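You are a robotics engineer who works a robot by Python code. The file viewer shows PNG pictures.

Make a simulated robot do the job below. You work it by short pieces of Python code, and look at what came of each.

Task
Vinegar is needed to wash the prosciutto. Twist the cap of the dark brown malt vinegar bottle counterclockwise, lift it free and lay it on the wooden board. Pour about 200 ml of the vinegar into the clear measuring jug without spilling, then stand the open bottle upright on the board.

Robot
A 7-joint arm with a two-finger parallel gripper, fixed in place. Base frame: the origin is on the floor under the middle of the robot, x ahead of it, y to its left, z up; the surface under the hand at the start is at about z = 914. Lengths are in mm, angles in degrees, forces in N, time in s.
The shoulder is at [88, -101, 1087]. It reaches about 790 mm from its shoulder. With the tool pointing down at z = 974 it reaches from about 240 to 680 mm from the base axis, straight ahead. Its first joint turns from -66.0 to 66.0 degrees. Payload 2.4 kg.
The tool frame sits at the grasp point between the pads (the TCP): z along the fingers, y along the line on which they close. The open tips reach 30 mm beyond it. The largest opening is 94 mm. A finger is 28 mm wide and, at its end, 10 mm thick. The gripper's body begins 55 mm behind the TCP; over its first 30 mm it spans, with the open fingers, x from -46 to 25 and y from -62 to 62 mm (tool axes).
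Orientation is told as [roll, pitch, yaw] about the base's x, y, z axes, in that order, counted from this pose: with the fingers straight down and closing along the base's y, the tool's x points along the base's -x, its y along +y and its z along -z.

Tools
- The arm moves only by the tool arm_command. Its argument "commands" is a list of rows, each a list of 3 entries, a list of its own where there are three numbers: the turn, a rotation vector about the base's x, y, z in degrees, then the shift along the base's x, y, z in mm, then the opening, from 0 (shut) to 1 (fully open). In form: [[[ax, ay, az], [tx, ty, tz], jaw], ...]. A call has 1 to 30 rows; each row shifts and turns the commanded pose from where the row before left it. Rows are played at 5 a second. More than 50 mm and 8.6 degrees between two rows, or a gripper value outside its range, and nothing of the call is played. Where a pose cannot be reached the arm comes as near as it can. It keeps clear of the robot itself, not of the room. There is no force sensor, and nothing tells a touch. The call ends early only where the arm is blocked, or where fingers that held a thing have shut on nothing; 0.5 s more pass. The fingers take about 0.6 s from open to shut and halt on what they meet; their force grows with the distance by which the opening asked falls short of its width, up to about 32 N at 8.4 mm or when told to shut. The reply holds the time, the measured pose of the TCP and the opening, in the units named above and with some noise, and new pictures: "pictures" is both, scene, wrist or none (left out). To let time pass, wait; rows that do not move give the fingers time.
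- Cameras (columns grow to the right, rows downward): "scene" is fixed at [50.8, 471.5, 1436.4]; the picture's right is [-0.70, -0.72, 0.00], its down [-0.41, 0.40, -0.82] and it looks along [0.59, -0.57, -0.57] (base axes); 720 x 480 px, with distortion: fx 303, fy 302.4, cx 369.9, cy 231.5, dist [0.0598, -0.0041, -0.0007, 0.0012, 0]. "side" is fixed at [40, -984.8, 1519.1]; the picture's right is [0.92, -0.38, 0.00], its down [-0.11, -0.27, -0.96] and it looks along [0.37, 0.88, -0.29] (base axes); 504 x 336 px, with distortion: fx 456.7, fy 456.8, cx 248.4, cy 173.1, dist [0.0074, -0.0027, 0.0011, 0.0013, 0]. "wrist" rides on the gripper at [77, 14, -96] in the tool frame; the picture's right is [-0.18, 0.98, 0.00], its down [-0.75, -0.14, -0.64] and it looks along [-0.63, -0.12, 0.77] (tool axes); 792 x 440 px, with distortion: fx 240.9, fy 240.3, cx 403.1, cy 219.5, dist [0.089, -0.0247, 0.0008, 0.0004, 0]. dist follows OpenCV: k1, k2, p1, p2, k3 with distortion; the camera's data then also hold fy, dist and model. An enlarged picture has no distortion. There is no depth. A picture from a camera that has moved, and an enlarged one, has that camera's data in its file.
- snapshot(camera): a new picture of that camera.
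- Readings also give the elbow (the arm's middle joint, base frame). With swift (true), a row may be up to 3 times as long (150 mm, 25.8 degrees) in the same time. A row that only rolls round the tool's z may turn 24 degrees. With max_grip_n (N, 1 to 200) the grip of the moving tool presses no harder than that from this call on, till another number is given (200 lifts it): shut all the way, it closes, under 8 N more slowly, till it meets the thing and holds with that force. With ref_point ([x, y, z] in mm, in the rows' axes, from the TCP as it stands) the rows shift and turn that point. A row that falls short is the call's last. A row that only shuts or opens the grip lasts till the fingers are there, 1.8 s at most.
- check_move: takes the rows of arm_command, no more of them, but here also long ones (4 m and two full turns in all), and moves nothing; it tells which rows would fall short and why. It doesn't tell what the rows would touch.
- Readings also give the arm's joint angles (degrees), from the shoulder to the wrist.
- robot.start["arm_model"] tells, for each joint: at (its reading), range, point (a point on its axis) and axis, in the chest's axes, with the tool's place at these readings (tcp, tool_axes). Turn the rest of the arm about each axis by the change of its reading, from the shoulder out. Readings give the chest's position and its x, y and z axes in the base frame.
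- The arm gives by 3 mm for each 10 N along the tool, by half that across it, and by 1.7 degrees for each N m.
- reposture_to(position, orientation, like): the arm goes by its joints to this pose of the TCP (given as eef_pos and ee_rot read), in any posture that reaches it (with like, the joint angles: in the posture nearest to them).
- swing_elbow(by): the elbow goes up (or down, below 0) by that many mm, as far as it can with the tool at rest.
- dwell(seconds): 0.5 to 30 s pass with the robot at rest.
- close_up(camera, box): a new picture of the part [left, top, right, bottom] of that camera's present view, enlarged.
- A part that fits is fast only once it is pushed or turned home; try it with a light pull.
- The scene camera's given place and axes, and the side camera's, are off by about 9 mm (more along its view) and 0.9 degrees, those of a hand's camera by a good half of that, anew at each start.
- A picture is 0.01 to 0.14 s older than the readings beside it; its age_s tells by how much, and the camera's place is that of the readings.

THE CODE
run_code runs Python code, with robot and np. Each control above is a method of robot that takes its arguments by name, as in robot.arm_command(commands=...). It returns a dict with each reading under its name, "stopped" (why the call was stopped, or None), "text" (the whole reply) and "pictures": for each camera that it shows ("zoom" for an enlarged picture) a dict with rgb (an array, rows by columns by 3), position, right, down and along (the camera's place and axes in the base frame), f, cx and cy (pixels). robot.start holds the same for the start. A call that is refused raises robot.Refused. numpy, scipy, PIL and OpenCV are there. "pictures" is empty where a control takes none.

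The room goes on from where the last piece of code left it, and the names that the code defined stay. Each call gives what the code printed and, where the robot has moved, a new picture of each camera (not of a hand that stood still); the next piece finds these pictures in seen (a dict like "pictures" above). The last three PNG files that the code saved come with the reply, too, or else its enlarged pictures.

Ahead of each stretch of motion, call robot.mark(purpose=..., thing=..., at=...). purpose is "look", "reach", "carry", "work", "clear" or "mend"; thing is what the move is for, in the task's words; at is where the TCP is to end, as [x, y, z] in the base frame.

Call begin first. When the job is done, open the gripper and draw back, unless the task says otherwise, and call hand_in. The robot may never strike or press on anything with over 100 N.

Request:
begin()

```text
The code runs in /workdir/runs/start0.
time_s: 0.0
eef_pos: [373.5, -220.5, 1270.8]
ee_rot: [0.0, 0.0, 0.0]
width: 94.1
joint angles: [49.0, -26.4, 4.1, 78.9, 0.0, 97.1, -22.6]
elbow: [131.5, -119.7, 1409.6]
chest position: [1.2, -0.9, 1120.5]
chest axes: [[1.0, -0.0002, 0.0], [0.0002, 1.0, 0.0], [0.0, 0.0, 1.0]]
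at 0 s; pictures: scene, wrist, side
```

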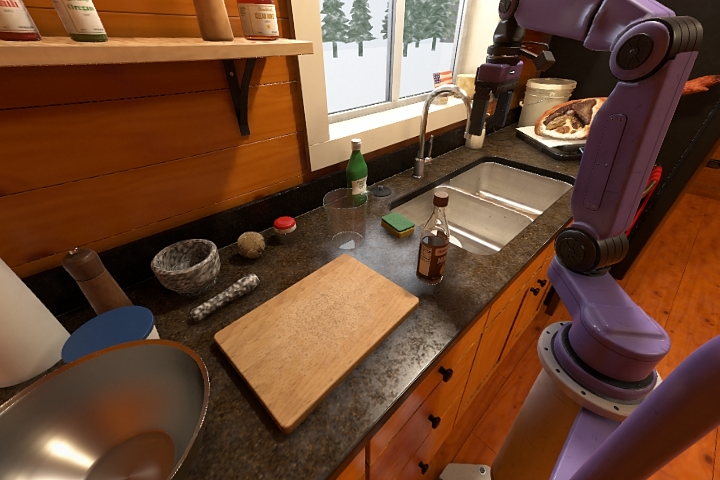

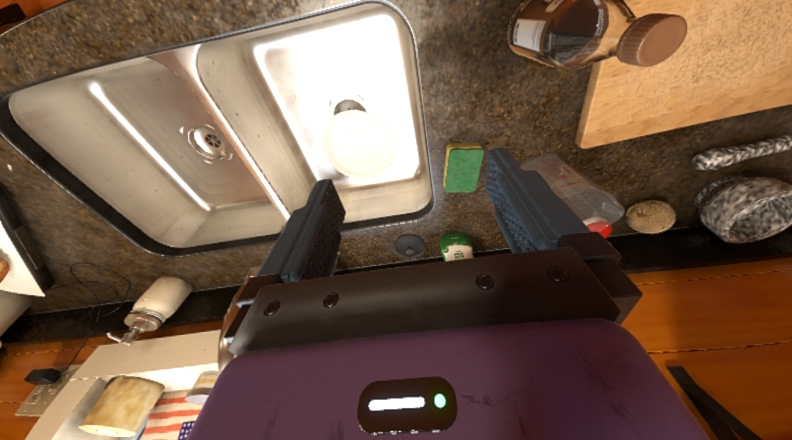

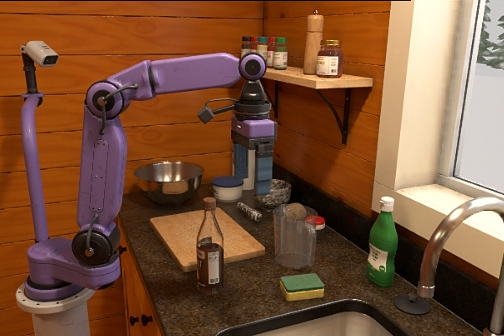

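```python
import json
print(robot.start.keys())
print(robot.start['arm_model'])
for k,v in robot.start['pictures'].items():
    print(k,{a:b for a,b in v.items() if a!='rgb'})
z1=robot.close_up(camera='scene',box=[390,180,480,300])
z2=robot.close_up(camera='side',box=[170,185,260,305])
z3=robot.close_up(camera='wrist',box=[490,0,710,110])
print(z1['text'])
for z in (z1,z2,z3):
    print({k:({a:b for a,b in v.items() if a!='rgb'},v['rgb'].shape) for k,v in z['pictures'].items()})
```

```text
dict_keys(['stopped', 'text', 'time_s', 'eef_pos', 'ee_rot', 'width', 'joint angles', 'elbow', 'chest position', 'chest axes', 'pictures', 'arm_model'])
{'at': [49.05, -26.45, 4.05, 78.87, 0.0, 97.07, -22.59], 'range': [[-64.0, 64.0], [-129.0, 129.0], [-84.0, 118.0], [2.0, 147.0], [-164.0, 164.0], [-115.0, 115.0], [-172.0, 172.0]], 'point': [[0.0, 0.0, -113.0], [87.8, -101.2, -33.0], [87.8, -101.2, 0.0], [131.2, -119.3, 288.6], [207.0, -150.8, 325.5], [374.5, -220.5, 348.0], [374.5, -220.5, 285.0]], 'axis': [[0.0, 0.0, -1.0], [0.0, 0.0, -1.0], [0.3843, 0.9232, 0.0], [0.3843, 0.9232, 0.0], [0.9162, -0.3814, 0.1232], [0.3843, 0.9232, -0.0001], [0.0001, -0.0001, -1.0]], 'slides': [False, False, False, False, False, False, False], 'tcp': [374.5, -220.6, 150.0], 'tool_axes': [[-1.0, 0.0002, -0.0001], [0.0002, 1.0, -0.0001], [0.0001, -0.0001, -1.0]]}
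scene {'position': array([  50.8,  471.5, 1436.4]), 'right': array([-0.6959, -0.7182,  0.    ]), 'down': array([-0.4127,  0.3998, -0.8184]), 'along': array([ 0.5878, -0.5695, -0.5746]), 'f': 303.0, 'cx': 369.9, 'cy': 231.5, 'fy': 302.4, 'dist': array([ 0.0598, -0.0041, -0.0007,  0.0012,  0.    ]), 'model': 'radial', 'age_s': 0.034}
wrist {'position': array([ 297.6, -206.8, 1367.5]), 'right': array([ 0.1838,  0.9829, -0.    ]), 'down': array([ 0.7534, -0.1409,  0.6423]), 'along': array([ 0.6314, -0.118 , -0.7664]), 'f': 240.9, 'cx': 403.1, 'cy': 219.5, 'fy': 240.3, 'dist': array([ 0.089 , -0.0247,  0.0008,  0.0004,  0.    ]), 'model': 'radial', 'age_s': 0.038}
side {'position': array([  40. , -984.8, 1519.1]), 'right': array([ 0.923 , -0.3848,  0.    ]), 'down': array([-0.1116, -0.2677, -0.957 ]), 'along': array([ 0.3683,  0.8833, -0.29  ]), 'f': 456.7, 'cx': 248.4, 'cy': 173.1, 'fy': 456.8, 'dist': array([ 0.0074, -0.0027,  0.0011,  0.0013,  0.    ]), 'model': 'radial', 'age_s': 0.044}
4.02 times; it has an f, cx and cy of its own
{'zoom': ({'position': array([  50.8,  471.5, 1436.4]), 'right': array([-0.6959, -0.7182,  0.    ]), 'down': array([-0.4127,  0.3998, -0.8184]), 'along': array([ 0.5878, -0.5695, -0.5746]), 'f': 1218.4, 'cx': 100.2, 'cy': 207.0, 'age_s': 0.034}, (482, 720, 3))}
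{'zoom': ({'position': array([  40. , -984.8, 1519.1]), 'right': array([ 0.923 , -0.3848,  0.    ]), 'down': array([-0.1116, -0.2677, -0.957 ]), 'along': array([ 0.3683,  0.8833, -0.29  ]), 'f': 1265.0, 'cx': 344.5, 'cy': -33.0, 'age_s': 0.044}, (332, 504, 3))}
{'zoom': ({'position': array([ 297.6, -206.8, 1367.5]), 'right': array([ 0.1838,  0.9829, -0.    ]), 'down': array([ 0.7534, -0.1409,  0.6423]), 'along': array([ 0.6314, -0.118 , -0.7664]), 'f': 941.9, 'cx': -321.3, 'cy': 826.8, 'age_s': 0.038}, (441, 792, 3))}
at 0 s; pictures: 002_zoom.png, 003_zoom.png, 004_zoom.png
```

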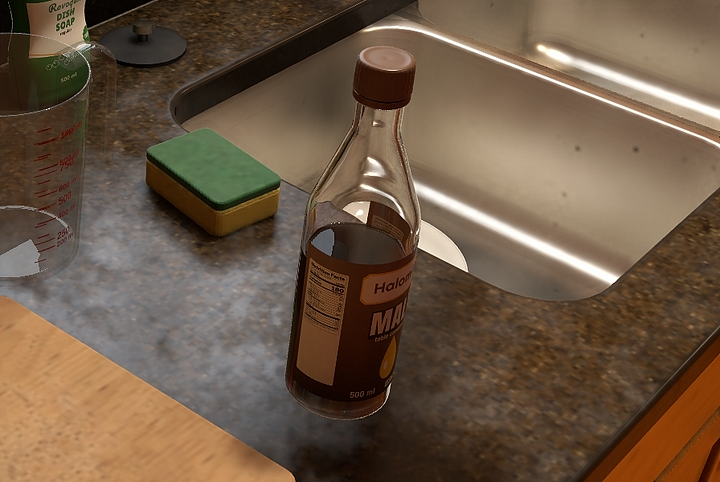

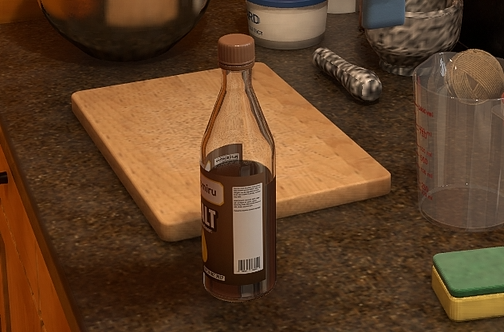

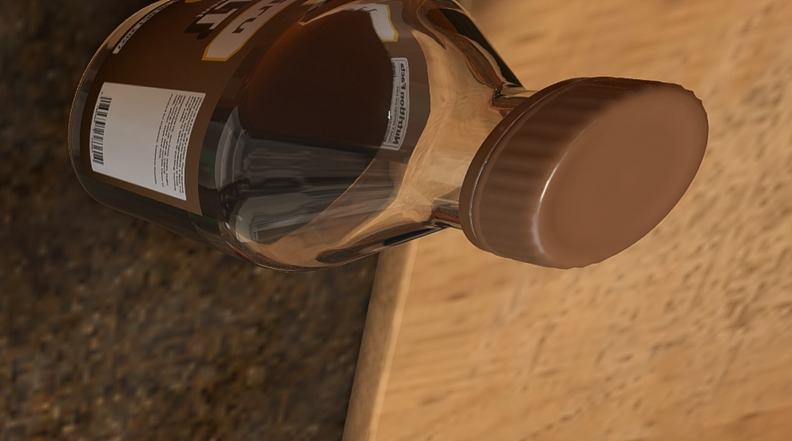

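```python
import cv2
from PIL import Image, ImageDraw
from scipy.spatial.transform import Rotation as Rot
def ray(c,u,v):
    fx=c['f']; fy=c.get('fy',fx)
    if 'dist' in c:
        K=np.array([[fx,0,c['cx']],[0,fy,c['cy']],[0,0,1.]])
        x,y=cv2.undistortPoints(np.array([[[u,v]]],float),K,np.array(c['dist'],float))[0,0]
    else:
        x=(u-c['cx'])/fx; y=(v-c['cy'])/fy
    d=x*np.array(c['right'])+y*np.array(c['down'])+np.array(c['along'])
    return np.array(c['position'],float),d/np.linalg.norm(d)
def proj(c,P):
    P=np.atleast_2d(np.array(P,float))-c['position']
    X=np.stack([P@c['right'],P@c['down'],P@c['along']],1)
    fx=c['f']; fy=c.get('fy',fx)
    K=np.array([[fx,0,c['cx']],[0,fy,c['cy']],[0,0,1.]])
    uv,_=cv2.projectPoints(X,np.zeros(3),np.zeros(3),K,np.array(c.get('dist',np.zeros(5)),float))
    return uv[:,0]
def tri(rs):
    A=np.zeros((3,3));b=np.zeros(3)
    for o,d in rs:
        M=np.eye(3)-np.outer(d,d);A+=M;b+=M@o
    p=np.linalg.solve(A,b)
    return p,[round(float(np.linalg.norm(np.cross(p-o,d))),1) for o,d in rs]
def onz(c,u,v,z):
    o,d=ray(c,u,v);return o+d*(z-o[2])/d[2]
Z=lambda r:r['pictures']['zoom']
c1,c2,c3=Z(z1),Z(z2),Z(z3)
print('cap top',tri([ray(c1,386,58),ray(c2,236,40),ray(c3,625,174)]))
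print(tri([ray(c1,386,58),ray(c2,236,40)]),tri([ray(c1,386,58),ray(c3,625,174)]),tri([ray(c2,236,40),ray(c3,625,174)]))
print('base',onz(c1,338,383,914),onz(c2,239,287,914))
z4=robot.close_up(camera='scene',box=[310,175,400,265])
z5=robot.close_up(camera='side',box=[260,195,340,280])
z6=robot.close_up(camera='wrist',box=[500,130,660,250])
```

```text
cap top (array([ 347.82388971,  -20.85679396, 1143.04761706]), [3.1, 7.6, 7.2])
(array([ 344.07230241,  -12.4877008 , 1145.48843001]), [1.4, 1.4]) (array([ 351.79233332,  -24.37817281, 1137.77581194]), [1.6, 1.6]) (array([ 343.96443821,  -34.91560312, 1154.37180769]), [5.6, 5.6])
base [346.64990586 -20.06271271 914.        ] [339.19317788 -20.80869841 914.        ]
at 0 s; pictures: 005_zoom.png, 006_zoom.png, 007_zoom.png
```

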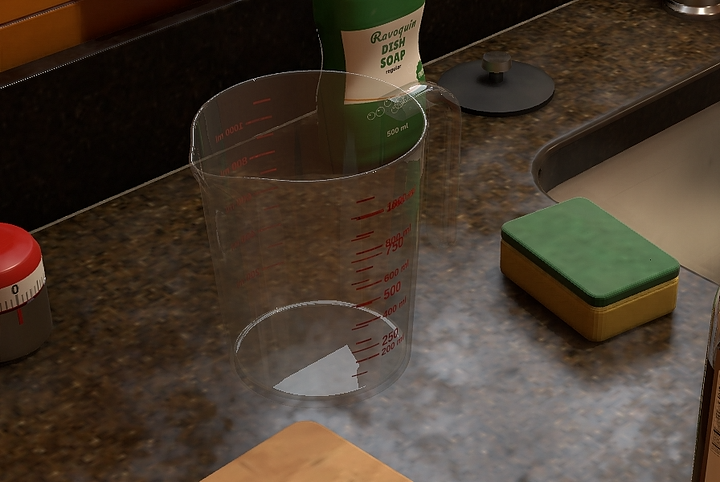

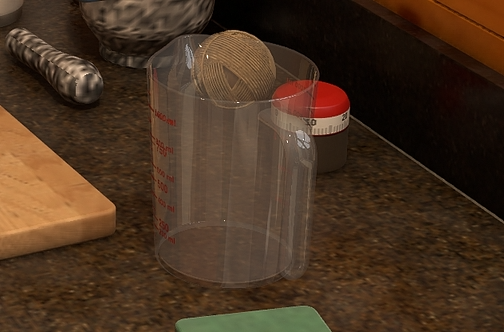

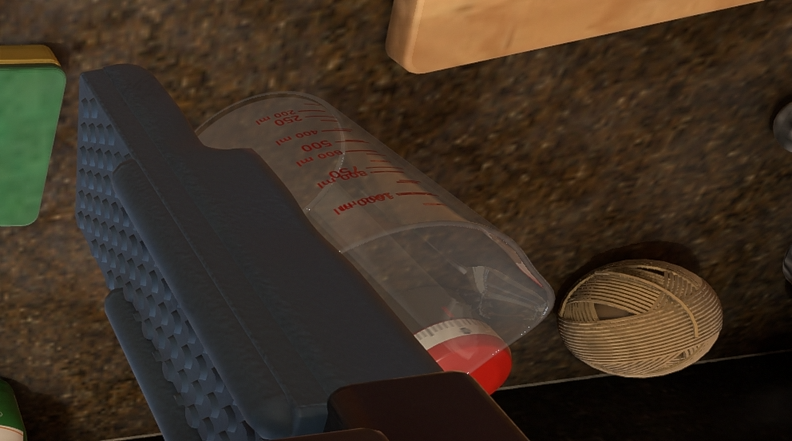

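```python
c4,c5,c6=Z(z4),Z(z5),Z(z6)
z7=robot.close_up(camera='scene',box=[200,235,440,440]);c7=Z(z7)
z8=robot.close_up(camera='scene',box=[440,50,560,150]);c8=Z(z8)
z9=robot.close_up(camera='side',box=[190,95,320,205]);c9=Z(z9)
tcp=np.array(robot.start['eef_pos'])
for c in (c8,c9):
    print(proj(c,[tcp+[dx,dy,-30] for dx in (-14,14) for dy in (-57,-47,47,57)]).round())
```

```text
[[406. 321.]
 [396. 325.]
 [297. 365.]
 [286. 370.]
 [351. 310.]
 [341. 314.]
 [241. 352.]
 [229. 356.]]
[[270. 305.]
 [263. 299.]
 [206. 256.]
 [201. 252.]
 [312. 299.]
 [305. 293.]
 [245. 251.]
 [239. 247.]]
at 0 s; pictures: 008_zoom.png, 009_zoom.png, 010_zoom.png
```

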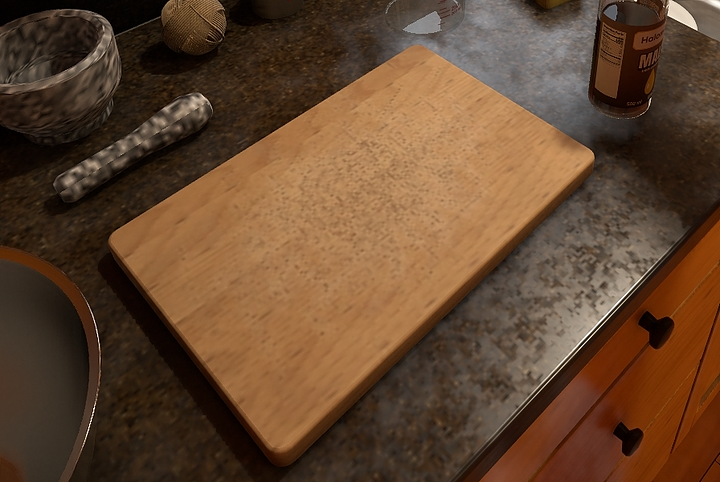

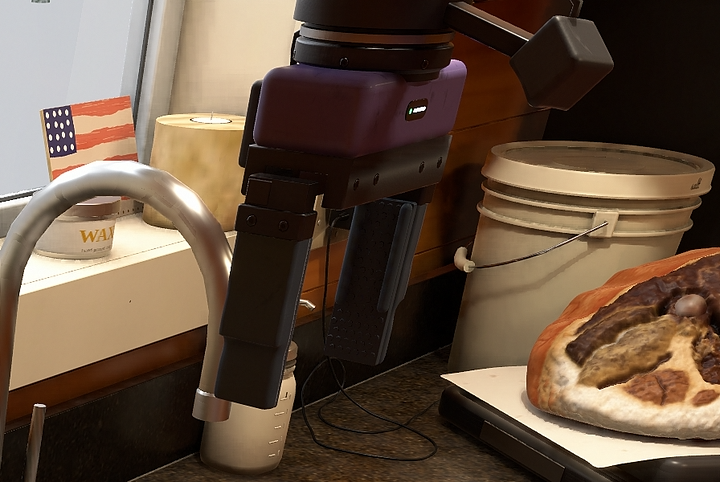

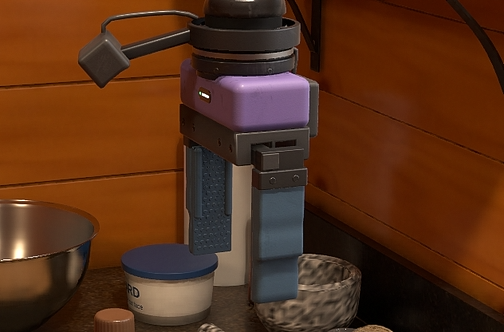

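```python
c10=Z(robot.close_up(camera='wrist',box=[370,130,530,270]))
c11=Z(robot.close_up(camera='side',box=[265,190,465,325]))
c12=Z(robot.close_up(camera='scene',box=[320,130,440,245]))
```

```text
at 0 s; pictures: 011_zoom.png, 012_zoom.png, 013_zoom.png
```

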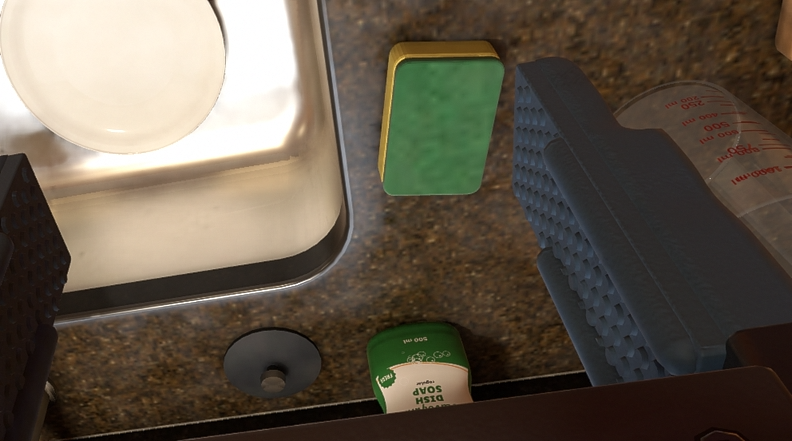

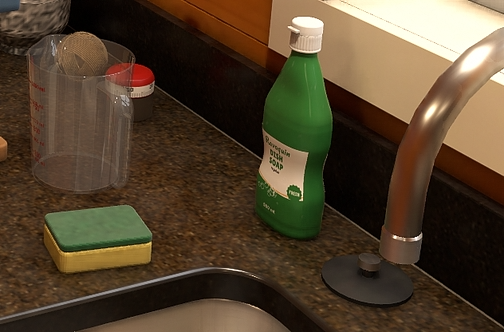

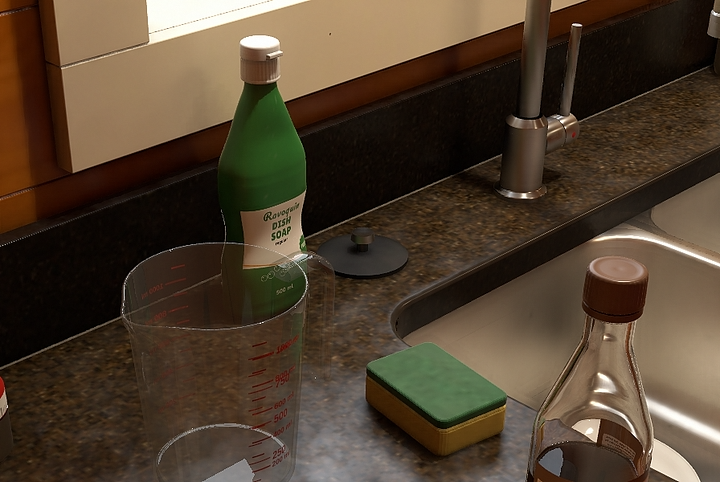

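```python
c13=Z(robot.close_up(camera='wrist',box=[560,0,792,250]))
c14=Z(robot.close_up(camera='side',box=[140,180,290,280]))
c15=Z(robot.close_up(camera='scene',box=[430,140,590,270]))
```

```text
at 0 s; pictures: 014_zoom.png, 015_zoom.png, 016_zoom.png
```

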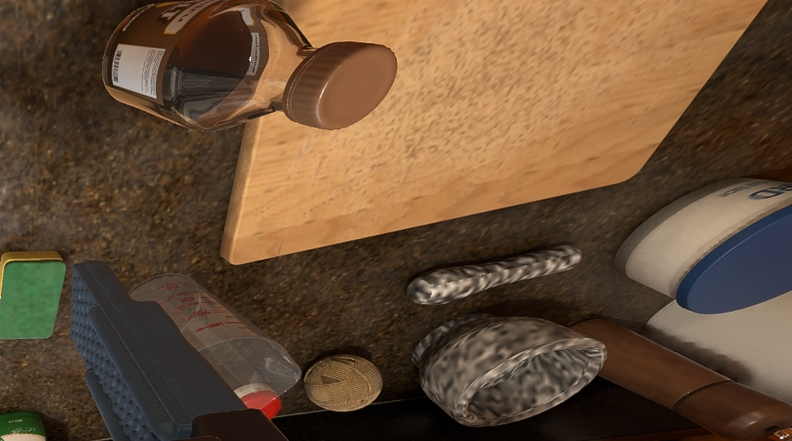

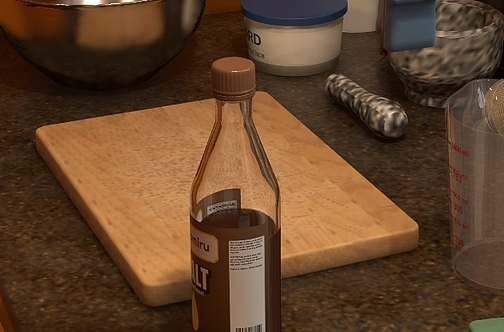

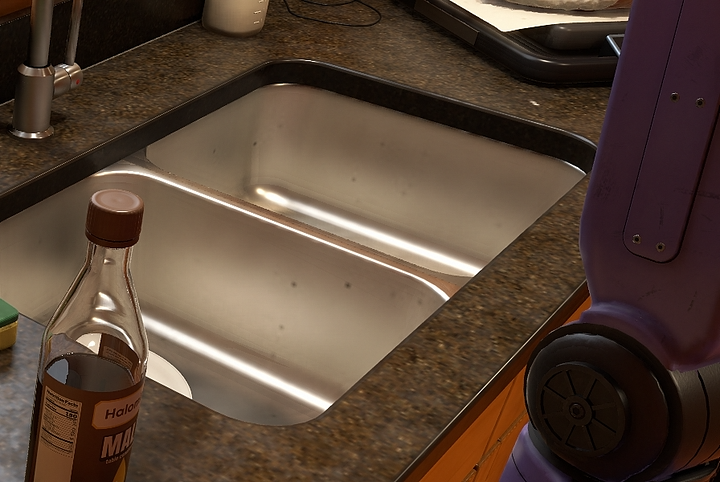

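```python
from scipy.optimize import least_squares
def adj(c,p):
    R=Rot.from_rotvec(np.radians(p[:3])).as_matrix();d=dict(c)
    for k in('right','down','along'):d[k]=R@np.array(c[k])
    d['position']=np.array(c['position'])+p[3:6];return d
S,D,W=0,1,2
obs={'cap':[(S,c1,386,58),(D,c2,236,40),(W,c3,625,174)],
'knob':[(W,c10,273,383),(D,c11,370,258),(S,c12,362,232)],
'plug':[(W,c10,272,363),(D,c11,367,279),(S,c12,361,256)],
'sponge':[(W,c10,444,127),(D,c11,97,226),(S,c12,436,381)],
'soap':[(D,c11,307,22),(S,c12,260,42)],
'twine':[(D,c5,234,69),(W,c6,640,318),(S,c7,193,22)],
'A':[(S,c7,417,42),(W,c13,231,266),(D,c14,421,224)],
'B':[(S,c7,599,154),(D,c14,147,289)],
'C':[(S,c7,279,456),(D,c14,33,128)],
'D':[(S,c7,104,238),(W,c13,632,180),(D,c14,265,90)]}
t0=np.array([374.3,-220.6,1270.7])
known=[(t0+[-14,57,-30],S,c8,275,408),(t0+[14,57,-30],S,c8,215,396),(t0+[-14,-47,-30],S,c8,378,366),(t0+[14,-47,-30],S,c8,324,354),
(t0+[-14,-57,-30],D,c9,255,303),(t0+[14,-57,-30],D,c9,297,297),(t0+[-14,47,-30],D,c9,191,255),(t0+[14,47,-30],D,c9,231,250),
(t0+[-14,47,-30],W,c10,517,63),(t0+[14,47,-30],W,c10,513,190),(t0+[-14,-47,-30],W,c10,24,154)]
names=list(obs)
def res(x):
    P=x[:18].reshape(3,6);X=x[18:].reshape(-1,3);r=[]
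    for n,p in zip(names,X):
        for i,c,u,v in obs[n]: r+=list((proj(adj(c,P[i]),p)[0]-[u,v])/2)
    for p,i,c,u,v in known: r+=list((proj(adj(c,P[i]),p)[0]-[u,v])/(3 if i!=W else 8))
    for i,s in enumerate((1,1,.55)): r+=list(P[i,:3]/(.6*s))+list(P[i,3:]/(7*s))
    r.append((X[names.index('plug')][2]-917)/2)
    zz=[X[names.index(k)][2] for k in 'ABCD']; r+=list((np.array(zz)-np.mean(zz))/1)
    return np.array(r)
x0=np.r_[np.zeros(18),np.concatenate([tri([ray(c,u,v) for i,c,u,v in obs[n]])[0] for n in names])]
s=least_squares(res,x0);CP=s.x[:18].reshape(3,6);print(CP.round(2),s.cost)
for n,p in zip(names,s.x[18:].reshape(-1,3)):print(n,p.round(1))
print(s.fun.round(1))
```

```text
[[-0.71  0.07 -0.07 -2.12  3.96 10.77]
 [-0.45 -0.12 -0.28  4.94 -0.12  4.3 ]
 [ 0.36 -0.14 -0.27 -2.57 -3.32  2.62]] 11.082051538657431
cap [ 350.4  -31.7 1149.4]
knob [ 760.7 -278.5  941.5]
plug [ 761.  -278.4  917.8]
sponge [ 546.2 -134.4  946.2]
soap [ 760.4 -159.8 1138.2]
twine [735.3 245.6 952.1]
A [550.5  76.4 937.2]
B [305.8  59.9 936.6]
C [287.2 413.  937. ]
D [532.5 427.5 936.1]
[ 0.8  0.6 -0.2  0.1  0.2  0.4  0.1 -0.   0.1 -0.1  0.1  0.1  0.3 -0.3
  0.3  0.2  0.  -0.  -0.5  0.3 -0.5 -0.6 -0.1  0.5  0.1 -0.2  0.1  0.2
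 -0.6  0.2 -0.2  0.3 -0.2 -0.1 -0.5  0.1 -0.  -0.3  0.1  0.7  0.2  0.1
  0.1 -0.2  0.1  0.3  0.5  0.2 -0.  -0.9  0.4 -0.2 -0.1 -0.1 -1.6  0.3
 -0.  -0.4  0.3 -0.6  0.6 -0.6  0.   0.1  0.1  0.2  0.3 -0.5 -0.1 -0.4
  0.  -0.6 -0.  -0.2 -0.8 -0.8 -1.2  0.1 -0.1 -0.3  0.6  1.5 -0.8 -0.2
 -0.5  0.7 -0.   0.6  1.1 -0.4 -0.8 -0.7 -0.9  0.7  0.4  0.5 -0.1  0.3
 -0.6]
at 0 s; pictures: none, as the robot has not moved
```

```python
def C(c,i):return adj(c,CP[i])
def prof(c,pts,ax):
    out=[]
    for u,v in pts:
        o,d=ray(c,u,v);dh=d[:2];t=(np.array(ax)-o[:2])@dh/(dh@dh);p=o+t*d
        out.append((round(float(np.cross(dh/np.linalg.norm(dh),p[:2]-ax)),1),round(float(p[2]),1)))
    return out
B0=np.array([350.4,-31.7])
print(prof(C(c1,S),[(358,58),(415,64),(353,95),(411,100),(356,110),(403,114),(351,130),(402,136),(330,165),(412,180),(307,205),(420,215),(300,250),(416,260),(286,378),(390,395)],B0))
print(prof(C(c2,D),[(218,42),(254,42),(218,63),(254,63),(222,72),(251,72),(219,90),(254,90),(200,150),(274,145),(200,175),(276,175),(203,285),(276,285)],B0))
def fitcirc(items,x0,fixz=None):
    def f(x):
        r=[]
        for c,pts in items:
            for u,v in pts:
                p=onz(c,u,v,x[2] if fixz is None else fixz);r.append(np.linalg.norm(p[:2]-x[:2])-x[3])
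        return r
    s=least_squares(f,x0);return s.x.round(1),np.round(s.fun,1)
print('rim',fitcirc([(C(c4,S),[(427,120),(400,86),(340,71),(280,73),(230,88),(300,181),(360,173),(410,150)]),(C(c5,D),[(320,72),(300,53),(250,102),(200,99),(170,89),(300,93)]),(C(c6,W),[(345,248),(400,225),(450,221)])],[600,0,1070,60]))
print('bot',fitcirc([(C(c4,S),[(236,360),(260,390),(320,406),(380,390),(410,355)]),(C(c5,D),[(156,258),(180,278),(230,288),(270,284)]),(C(c6,W),[(200,128),(240,100),(285,92)])],[600,0,914,60],fixz=915))
print('bottle bot',fitcirc([(C(c1,S),[(290,392),(310,411),(340,419),(370,414),(386,402)]),(C(c2,D),[(207,292),(238,302),(270,294)]),(C(c3,W),[(68,130),(75,175),(85,70)])],[350,-30,914,33],fixz=916))
print('liq',fitcirc([(C(c1,S),[(309,240),(330,225),(360,224),(390,235),(403,250)]),(C(c2,D),[(270,170),(255,162)])],[350,-30,1040,32]))
```

```text
[(15.1, 1148.1), (-14.3, 1148.8), (14.9, 1125.8), (-15.4, 1127.5), (12.2, 1116.9), (-12.6, 1118.4), (13.3, 1104.1), (-14.1, 1104.9), (21.9, 1080.2), (-23.5, 1078.4), (31.6, 1051.7), (-31.3, 1056.7), (32.3, 1019.5), (-33.8, 1025.8), (30.8, 918.2), (-34.2, 920.4)]
[(14.7, 1148.2), (-15.4, 1147.4), (15.2, 1129.4), (-15.1, 1128.4), (12.0, 1121.1), (-12.5, 1120.3), (14.9, 1104.8), (-14.7, 1103.8), (32.5, 1050.0), (-31.2, 1052.3), (33.2, 1026.3), (-32.6, 1023.6), (33.7, 918.2), (-31.4, 914.8)]
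rim (array([ 607.3,   16.3, 1058.9,   58.1]), array([-0.6,  0.8, -0.2, -0.4, -0.2,  0.4, -1.4, -1.5,  0.7, -0. , -0.6,
        1.2,  0.4, -0.3, -0.4,  1.4,  0.7]))
bot (array([606.3,  16.8, 914. ,  46.6]), array([ 0.6, -1.4, -0.5, -0.8,  1.9,  2.7, -0.4, -1.8,  1.1, -1.4,  0.2,
       -0.1]))
bottle bot (array([350.3, -33.3, 914. ,  30. ]), array([ 0.4, -0.5, -1.1, -0.4,  2. ,  1.4, -3.5, -0.4,  0.4,  1.5,  0.1]))
liq (array([ 350.8,  -31.2, 1024.4,   27.9]), array([-0.2, -0.1, -0.1,  0.1, -0. ,  0.4,  0.1]))
at 0 s; pictures: none, as the robot has not moved
```

```python
for yaw in (-140,-150,-160):
    r=robot.check_move(commands=[[[0,0,yaw],[-24,188.5,-56],0.6],[[0,0,0],[0,0,-66],0.6],[[0,0,170],[0,0,0],0.6],[[0,0,165],[0,0,0],0.6]])
    print(yaw,r['text']);print({k:v for k,v in r.items() if k not in('text',)})
```

```text
-140 would fall short: row 4 (row 4: joint 1, 7 at its end (1 is at the shoulder); short by 1.0 mm and 5.0 degrees; another posture of the arm reaches the last pose)
{'stopped': None, 'would fall short': 'row 4 (row 4: joint 1, 7 at its end (1 is at the shoulder); short by 1.0 mm and 5.0 degrees; another posture of the arm reaches the last pose)', 'pictures': {}}
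-150 every row is in reach
{'stopped': None, 'every row is in reach': '', 'pictures': {}}
-160 every row is in reach
{'stopped': None, 'every row is in reach': '', 'pictures': {}}
at 0 s; pictures: scene, wrist, side
```

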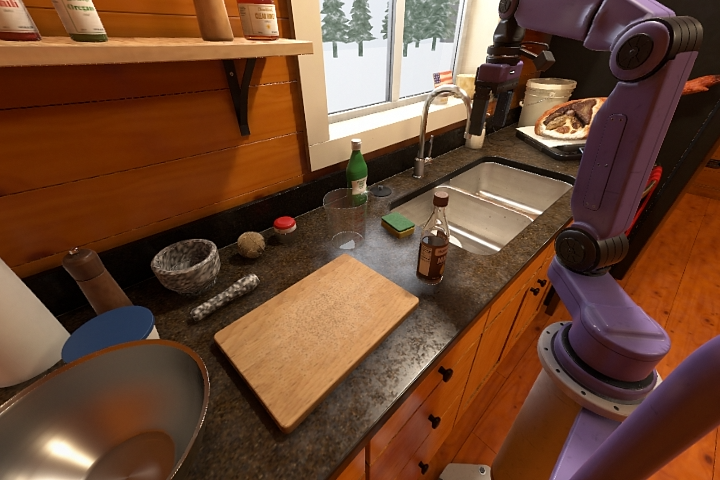

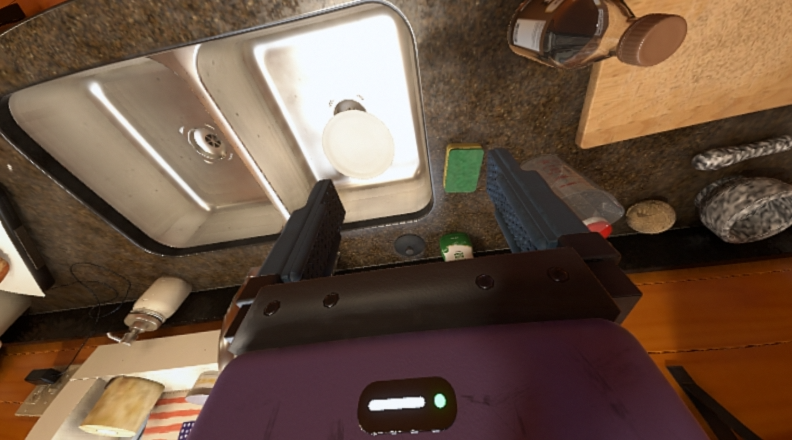

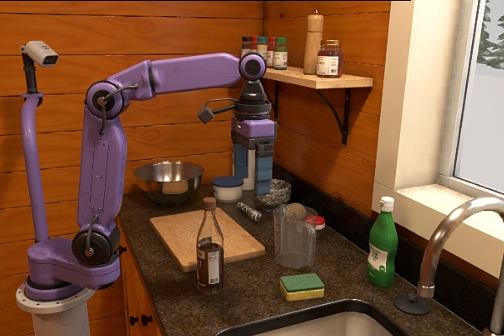

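```python
R0=Rot.from_matrix(np.diag([-1.,1,-1]))
def ori(r,p,y):return Rot.from_euler('xyz',[r,p,y],degrees=True)*R0
cmd={'p':np.array([374.3,-220.6,1270.7]),'R':ori(0,0,0),'j':1.0}
def seg(p0,p1,rv,j0,j1,step=30,rstep=8.3,n=None):
    d=np.array(p1,float)-p0;rv=np.array(rv,float)
    n=n or int(max(1,np.ceil(np.linalg.norm(d)/step),np.ceil(np.linalg.norm(rv)/rstep)))
    return [[list(map(float,rv/n)),list(map(float,d/n)),float(j0+(j1-j0)*(i+1)/n)] for i in range(n)]
def play(rows,**kw):
    global last
    for i in range(0,len(rows),30):
        ch=rows[i:i+30];last=robot.arm_command(commands=ch,**kw)
        for a,t,j in ch:
            cmd['p']=cmd['p']+t;cmd['R']=Rot.from_rotvec(np.radians(a))*cmd['R'];cmd['j']=j
        if last['stopped']:print('STOPPED',last['stopped']);break
    print(last['text'].split('chest position')[0].replace('\n',' | '));print('cmd',cmd['p'].round(1),(cmd['R']*R0.inv()).as_euler('xyz',degrees=True).round(1))
    return last
robot.mark(purpose='reach',thing='cap of the malt vinegar bottle',at=[350.4,-32,1150])
r=play(seg(cmd['p'],[350.4,-32,1198],[0,0,-150],1.0,0.65))
print(r['text'])
```

```text
time_s: 4.6 | eef_pos: [350.3, -31.7, 1198.1] | ee_rot: [0.2, -0.2, -150.2] | width: 60.0 | joint angles: [6.2, -1.9, -15.4, 113.6, -0.3, 81.9, 146.0] | elbow: [82.5, -11.4, 1407.7] | joints allow a turn about the tool's z of: [30.0, -340.0] | 
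cmd [ 350.4  -32.  1198. ] [   0.    0. -150.]
time_s: 4.6
eef_pos: [350.3, -31.7, 1198.1]
ee_rot: [0.2, -0.2, -150.2]
width: 60.0
joint angles: [6.2, -1.9, -15.4, 113.6, -0.3, 81.9, 146.0]
elbow: [82.5, -11.4, 1407.7]
joints allow a turn about the tool's z of: [30.0, -340.0]
chest position: [1.2, -0.9, 1120.5]
chest axes: [[1.0, 0.0, 0.0], [0.0, 1.0, 0.0], [0.0, 0.0, 1.0]]
at 5 s; pictures: scene, wrist, side
```

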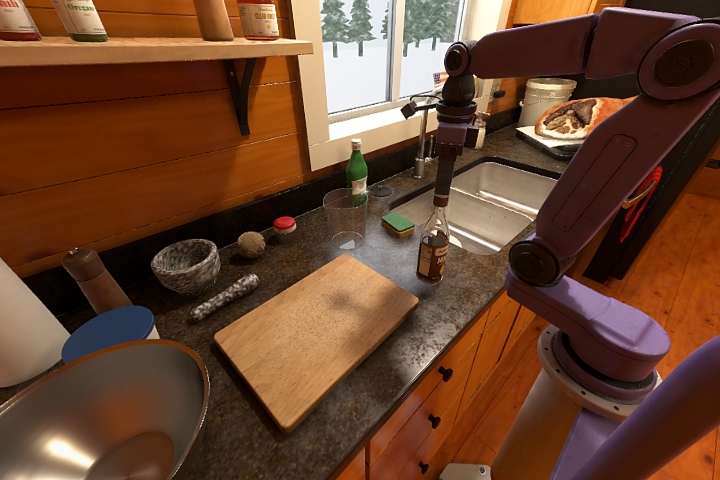

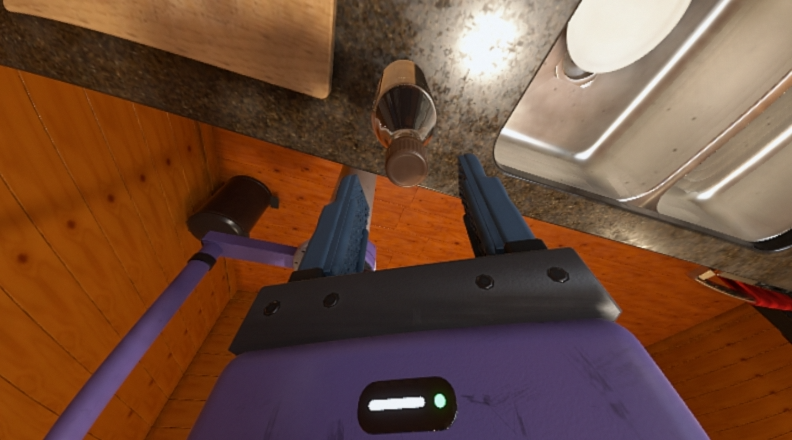

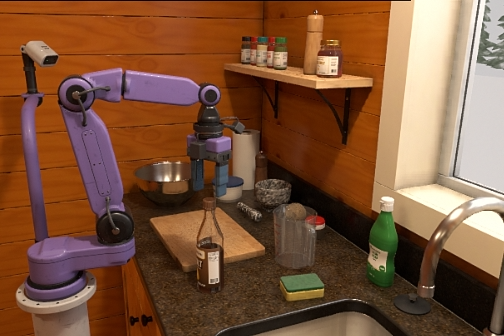

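```python
d1=Z(robot.close_up(camera='wrist',box=[325,50,495,205]))
d2=Z(robot.close_up(camera='scene',box=[400,150,490,230]))
d3=Z(robot.close_up(camera='side',box=[170,165,250,221]))
p1=np.array(last['eef_pos']);R1=ori(*last['ee_rot'])
print(proj(C(d2,S),[350.4,-32,1149.4]),proj(C(d3,D),[350.4,-32,1149.4]))
for c in (C(d2,S),C(d3,D)):
    print(proj(c,[p1+R1.apply([dx,dy,30]) for dx in (-14,14) for dy in (-40,-30,30,40)]).round())
```

```text
[[342.594146   268.04401011]] [[246.97859096 204.66813242]]
[[384. 278.]
 [386. 264.]
 [398. 188.]
 [400. 177.]
 [297. 267.]
 [300. 253.]
 [318. 179.]
 [321. 167.]]
[[146. 148.]
 [165. 153.]
 [280. 185.]
 [299. 191.]
 [195. 130.]
 [213. 135.]
 [327. 166.]
 [347. 171.]]
at 5 s; pictures: 023_zoom.png, 024_zoom.png, 025_zoom.png
```

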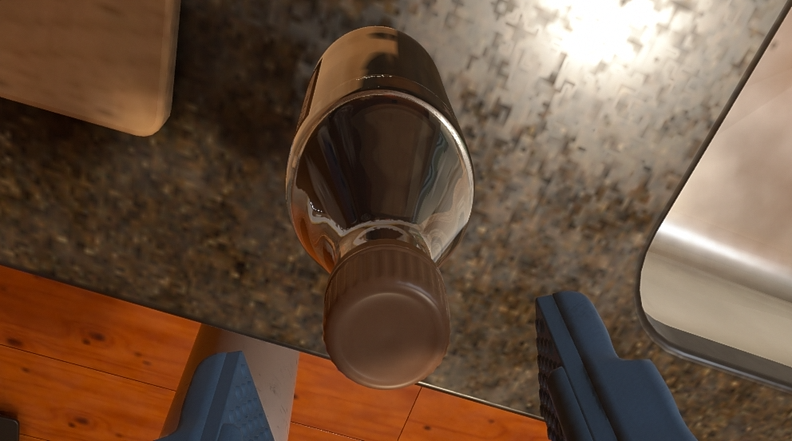

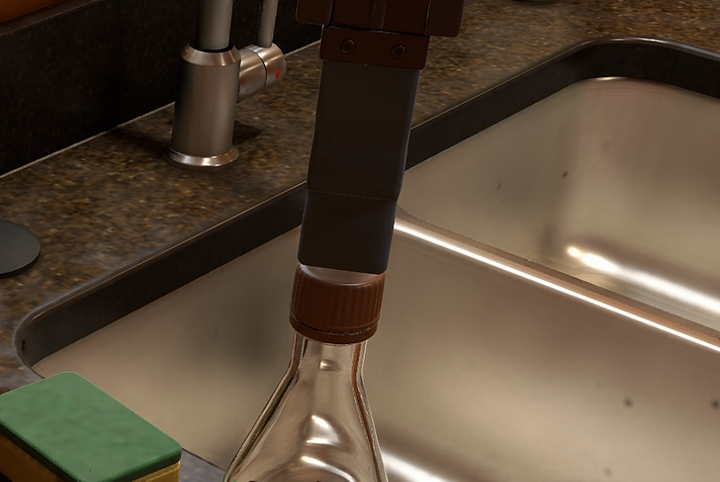

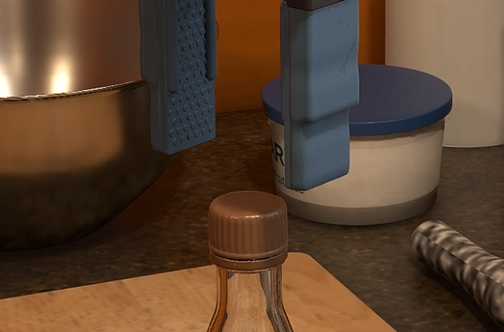

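```python
obs['cap']+=[(W,d1,389,337),(D,d3,247.5,203)]
T=lambda x,y,z:np.array([350.4,-31.9,1198.05])+ori(0.1,-0.1,-150.1).apply([x,y,z])
known+=[(T(-14,-40,30),S,d2,385,275),(T(14,-40,30),S,d2,298,264),(T(-14,-30,30),D,d3,167,154),(T(14,-30,30),D,d3,215,137),(T(-14,40,30),D,d3,301,192),(T(14,40,30),D,d3,349,173),(T(14,30,30),W,d1,536,298),(T(14,-30,30),W,d1,243,350)]
s=least_squares(res,s.x);CP=s.x[:18].reshape(3,6);print(CP.round(2),s.cost)
for n,p in zip(names,s.x[18:].reshape(-1,3)):print(n,p.round(1))
print(s.fun.round(1))
print(onz(C(d1,W),389,337,1149.4))
print('bottle bot',fitcirc([(C(c1,S),[(290,392),(310,411),(340,419),(370,414),(386,402)]),(C(c2,D),[(207,292),(238,302),(270,294)]),(C(c3,W),[(68,130),(75,175),(85,70)]),(C(d1,W),[(375,26),(340,38),(415,40)])],[350,-30,914,33],fixz=916))
```

```text
[[-0.6   0.06 -0.03 -2.9   4.26 12.03]
 [-0.47 -0.11 -0.28  5.8   3.03  3.71]
 [ 0.47 -0.27 -0.3  -1.28 -0.88 -1.75]] 28.89079259341502
cap [ 350.8  -33.  1150.4]
knob [ 760.3 -275.9  941.2]
plug [ 760.6 -275.8  917.6]
sponge [ 546.  -132.3  946.5]
soap [ 760.  -158.4 1138.3]
twine [735.7 246.6 951.7]
A [550.8  77.6 936.9]
B [306.   60.9 936.3]
C [287.4 414.2 936.5]
D [534.  428.5 935.4]
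[ 1.5 -0.9  0.3 -0.1  0.1 -0.4 -0.2 -0.8  0.6  0.3 -0.4  0.4 -0.3 -0.2
 -0.2  0.4 -0.2  0.  -0.1  0.1 -0.2  0.2 -0.8  0.3 -0.7 -0.8 -0.4  0.5
  0.1 -0.4  0.1  0.3 -0.3  0.3  0.   0.3  0.   0.  -0.6  0.1 -0.  -0.5
  0.2  0.9 -0.   0.   0.   0.1  0.   0.2  0.3  0.3  0.1 -1.1  0.8 -0.4
  0.4 -0.  -1.5  0.2  0.1 -0.5  0.4 -0.8  0.7 -0.8  0.3  0.3  0.4  0.3
  0.4 -0.4  0.1 -0.3 -1.1 -0.  -1.   0.7 -3.5  0.1 -0.3  0.9 -0.2  0.7
 -0.7  0.  -0.5 -0.4 -0.2 -0.  -0.3 -0.3 -0.9 -1.4 -2.7 -1.  -1.   0.1
 -0.1 -0.4  0.6  1.7 -0.8 -0.2 -0.5  0.8  0.4  0.5  1.4 -0.8 -0.9 -0.3
 -0.2 -0.5  0.3  0.6  0.   0.3 -0.9]
[ 349.93915819  -33.36146089 1149.4       ]
bottle bot (array([350.5, -31.5, 914. ,  29.9]), array([-0.3, -1. , -1.3,  0. ,  2.7,  1.2, -3.3, -0.1,  0.3,  2.3, -1. ,
       -0. ,  1.3, -0.9]))
at 5 s; pictures: none, as the robot has not moved
```

```python
robot.mark(purpose='reach',thing='cap of the malt vinegar bottle',at=[350.4,-32.8,1152])
r=play(seg(cmd['p'],[350.4,-32.8,1152],[0,0,-18],0.65,0.5,n=3)+[[[0,0,0],[0,0,0],0.0]])
def look(name,boxes):
    ims=[Z(robot.close_up(camera=c,box=b)) for c,b in boxes]
    return ims
BB=[('scene',[390,180,480,300]),('side',[170,185,260,305])]
e0=look('g',BB)
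```

```text
time_s: 6.5 | eef_pos: [350.4, -33.2, 1152.4] | ee_rot: [-0.1, 0.1, -168.2] | width: 30.2 | joint angles: [4.9, 0.8, -14.2, 122.4, 0.0, 71.7, 162.5] | elbow: [85.2, -8.9, 1410.7] | joints allow a turn about the tool's z of: [10.0, -350.0] | 
cmd [ 350.4  -32.8 1152. ] [   0.    0. -168.]
at 7 s; pictures: scene, wrist, side, 027_zoom.png, 028_zoom.png
```

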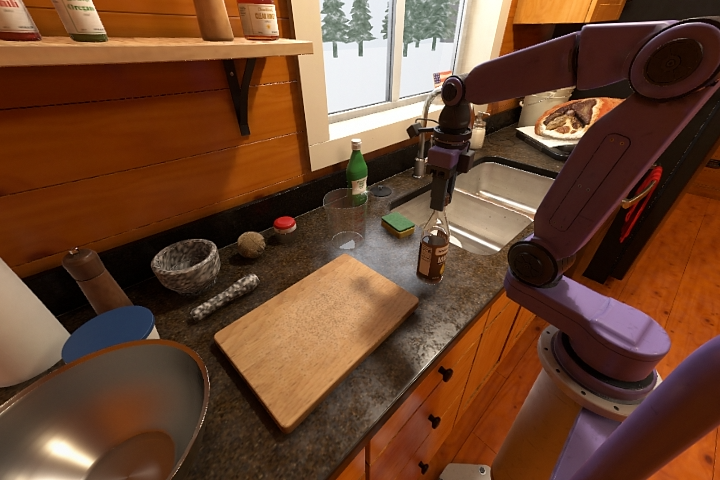

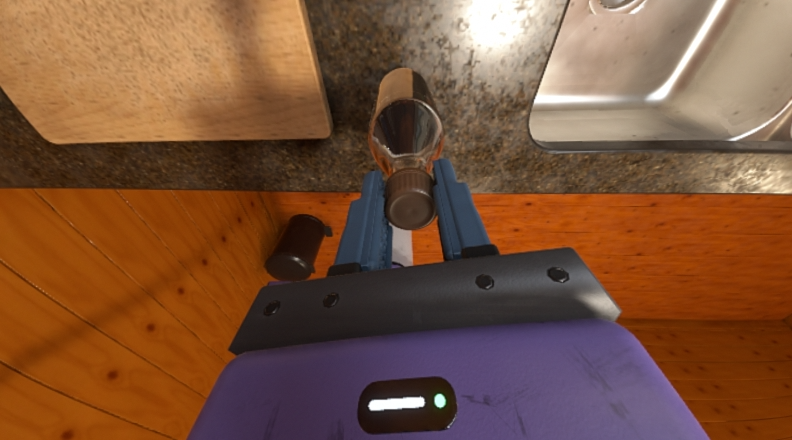

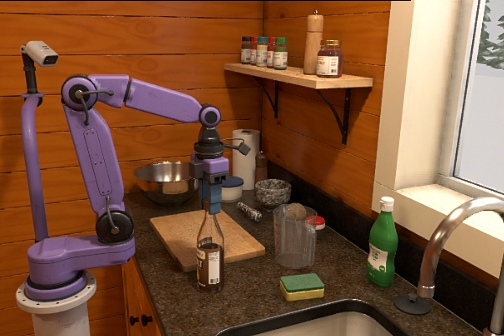

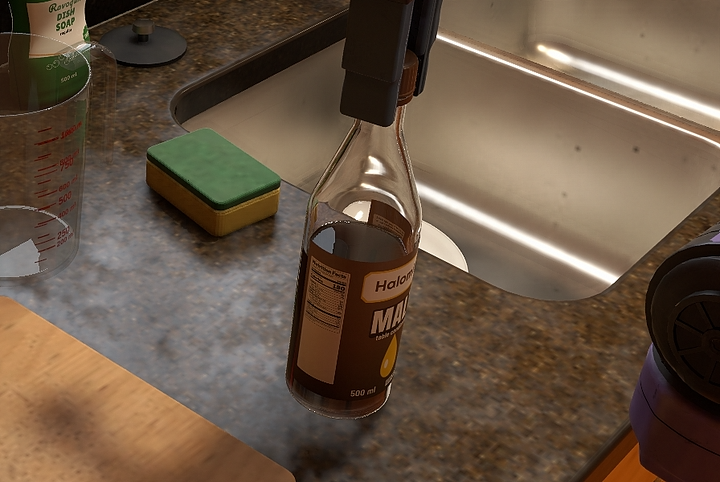

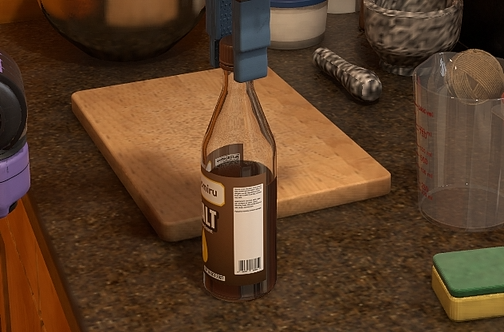

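```python
w0=Z(robot.close_up(camera='wrist',box=[350,150,480,240]))
robot.mark(purpose='work',thing='cap of the malt vinegar bottle',at=[350.4,-32.8,1150])
r=play([[[0,0,0],[0,0,-3],0.0]]*2+[[[0,0,6],[0,0,0],0.0]]*5)
e1=look('g',[BB[0],('wrist',[350,150,480,240])])
```

```text
time_s: 8.4 | eef_pos: [350.6, -33.2, 1152.4] | ee_rot: [0.6, 0.4, -138.3] | width: 30.2 | joint angles: [8.9, -5.5, -14.4, 122.6, 0.0, 71.1, 135.0] | elbow: [88.0, -19.5, 1409.4] | joints allow a turn about the tool's z of: [40.0, -320.0] | 
cmd [ 350.4  -32.8 1146. ] [   0.    0. -138.]
at 8 s; pictures: scene, wrist, side, 030_zoom.png, 032_zoom.png, 033_zoom.png
```

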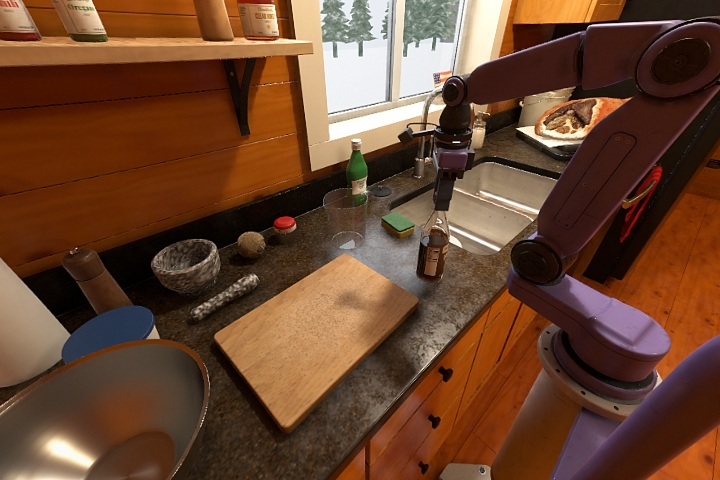

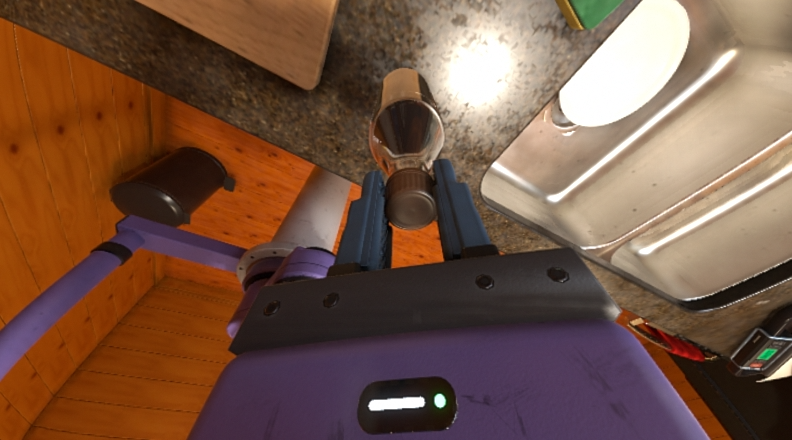

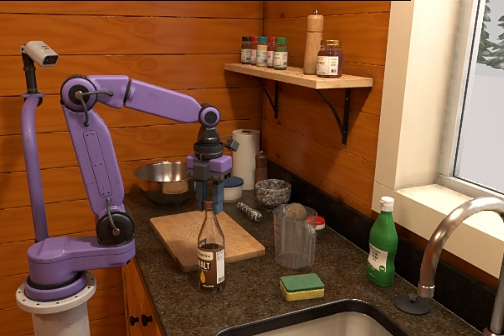

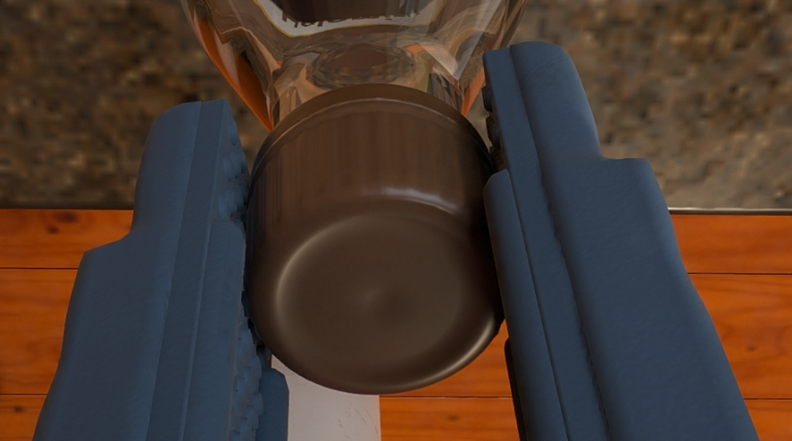

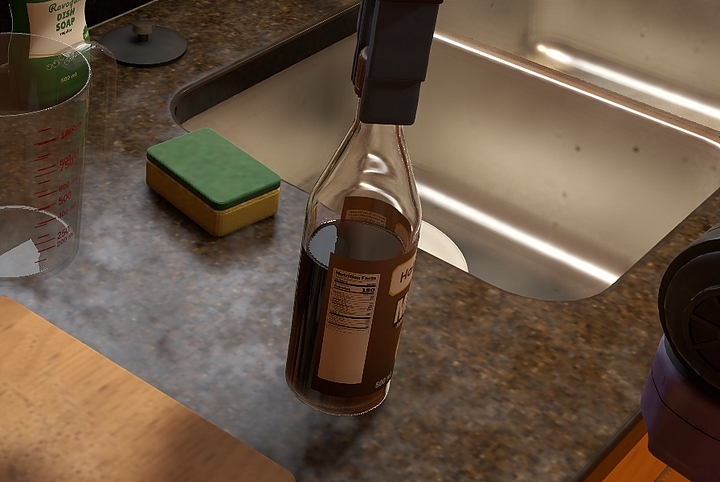

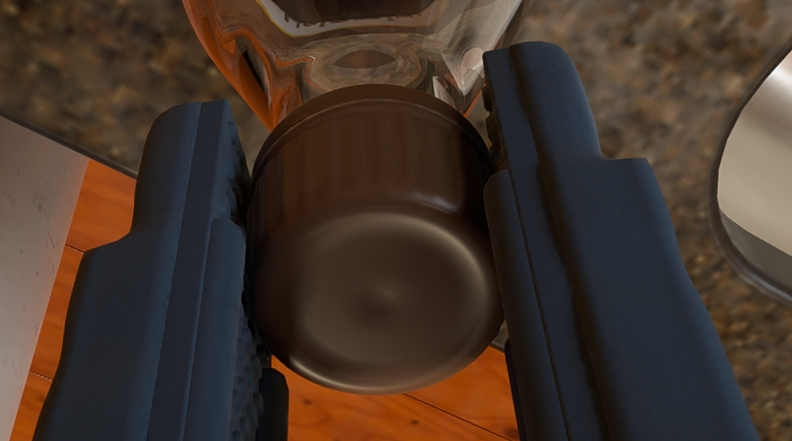

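```python
e1s=Z(robot.close_up(camera='side',box=BB[1][1]))
def crop(c,b,k):return cv2.resize(np.ascontiguousarray(c['rgb'][b[1]:b[3],b[0]:b[2]]),None,fx=k,fy=k,interpolation=cv2.INTER_CUBIC)
a=np.hstack([crop(c,[190,250,290,315],4) for c in (c2,e0[1],e1s)])
b=np.hstack([crop(c,[275,350,408,430],3) for c in (c1,e0[0],e1[0])]);b=cv2.resize(b,(a.shape[1],b.shape[0]))
Image.fromarray((255*(np.vstack([a,b])/255.)**0.6).astype(np.uint8)).save('cmp.png')
M=robot.start['arm_model'];CH=np.array([0.,0,1120.6])
def fk(q,full=False):
    R=np.eye(3);t=np.zeros(3);pts=[];axs=[]
    for i in range(7):
        a=np.array(M['axis'][i]);a=a/np.linalg.norm(a);p=np.array(M['point'][i])
        pts.append(R@p+t+CH);axs.append(R@a)
        Ri=Rot.from_rotvec(a*np.radians(q[i]-M['at'][i])).as_matrix()
        t=R@(p-Ri@p)+t;R=R@Ri
    P=R@np.array(M['tcp'])+t+CH;RR=Rot.from_matrix(R@np.array(M['tool_axes']).T)
    return (P,RR,np.array(pts),np.array(axs)) if full else (P,RR)
for q in ([6.2,-1.9,-15.4,113.6,-0.3,81.9,146.0],[4.9,0.8,-14.2,122.4,0.0,71.7,162.5],[8.9,-5.5,-14.4,122.6,0.0,71.1,135.0]):
    P,R=fk(q);print(P.round(1),np.degrees(R.apply([0,0,1])[:2]).round(2))
def ik(P,R,q0,fix1=True):
    def f(q):
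        p,r=fk(q);return np.r_[p-P,np.degrees((r*R.inv()).as_rotvec())*5,(q[0]-q0[0])*10]
    return least_squares(f,q0).x
q=np.array(last['joint angles']);print((q-ik(cmd['p'],cmd['R'],q)).round(2))
print(robot.snapshot(camera='wrist').keys())
```

```text
[ 350.2  -31.7 1198.2] [-0.12 -0.29]
[ 350.7  -33.  1152.6] [ 0.1  -0.01]
[ 351.2  -33.6 1152.4] [ 0.7  -0.04]
[ 0.    0.2  -0.63 -0.88 -0.    0.81  0.2 ]
dict_keys(['stopped', 'text', 'taken', 'pictures'])
at 8 s; pictures: cmp.png
```

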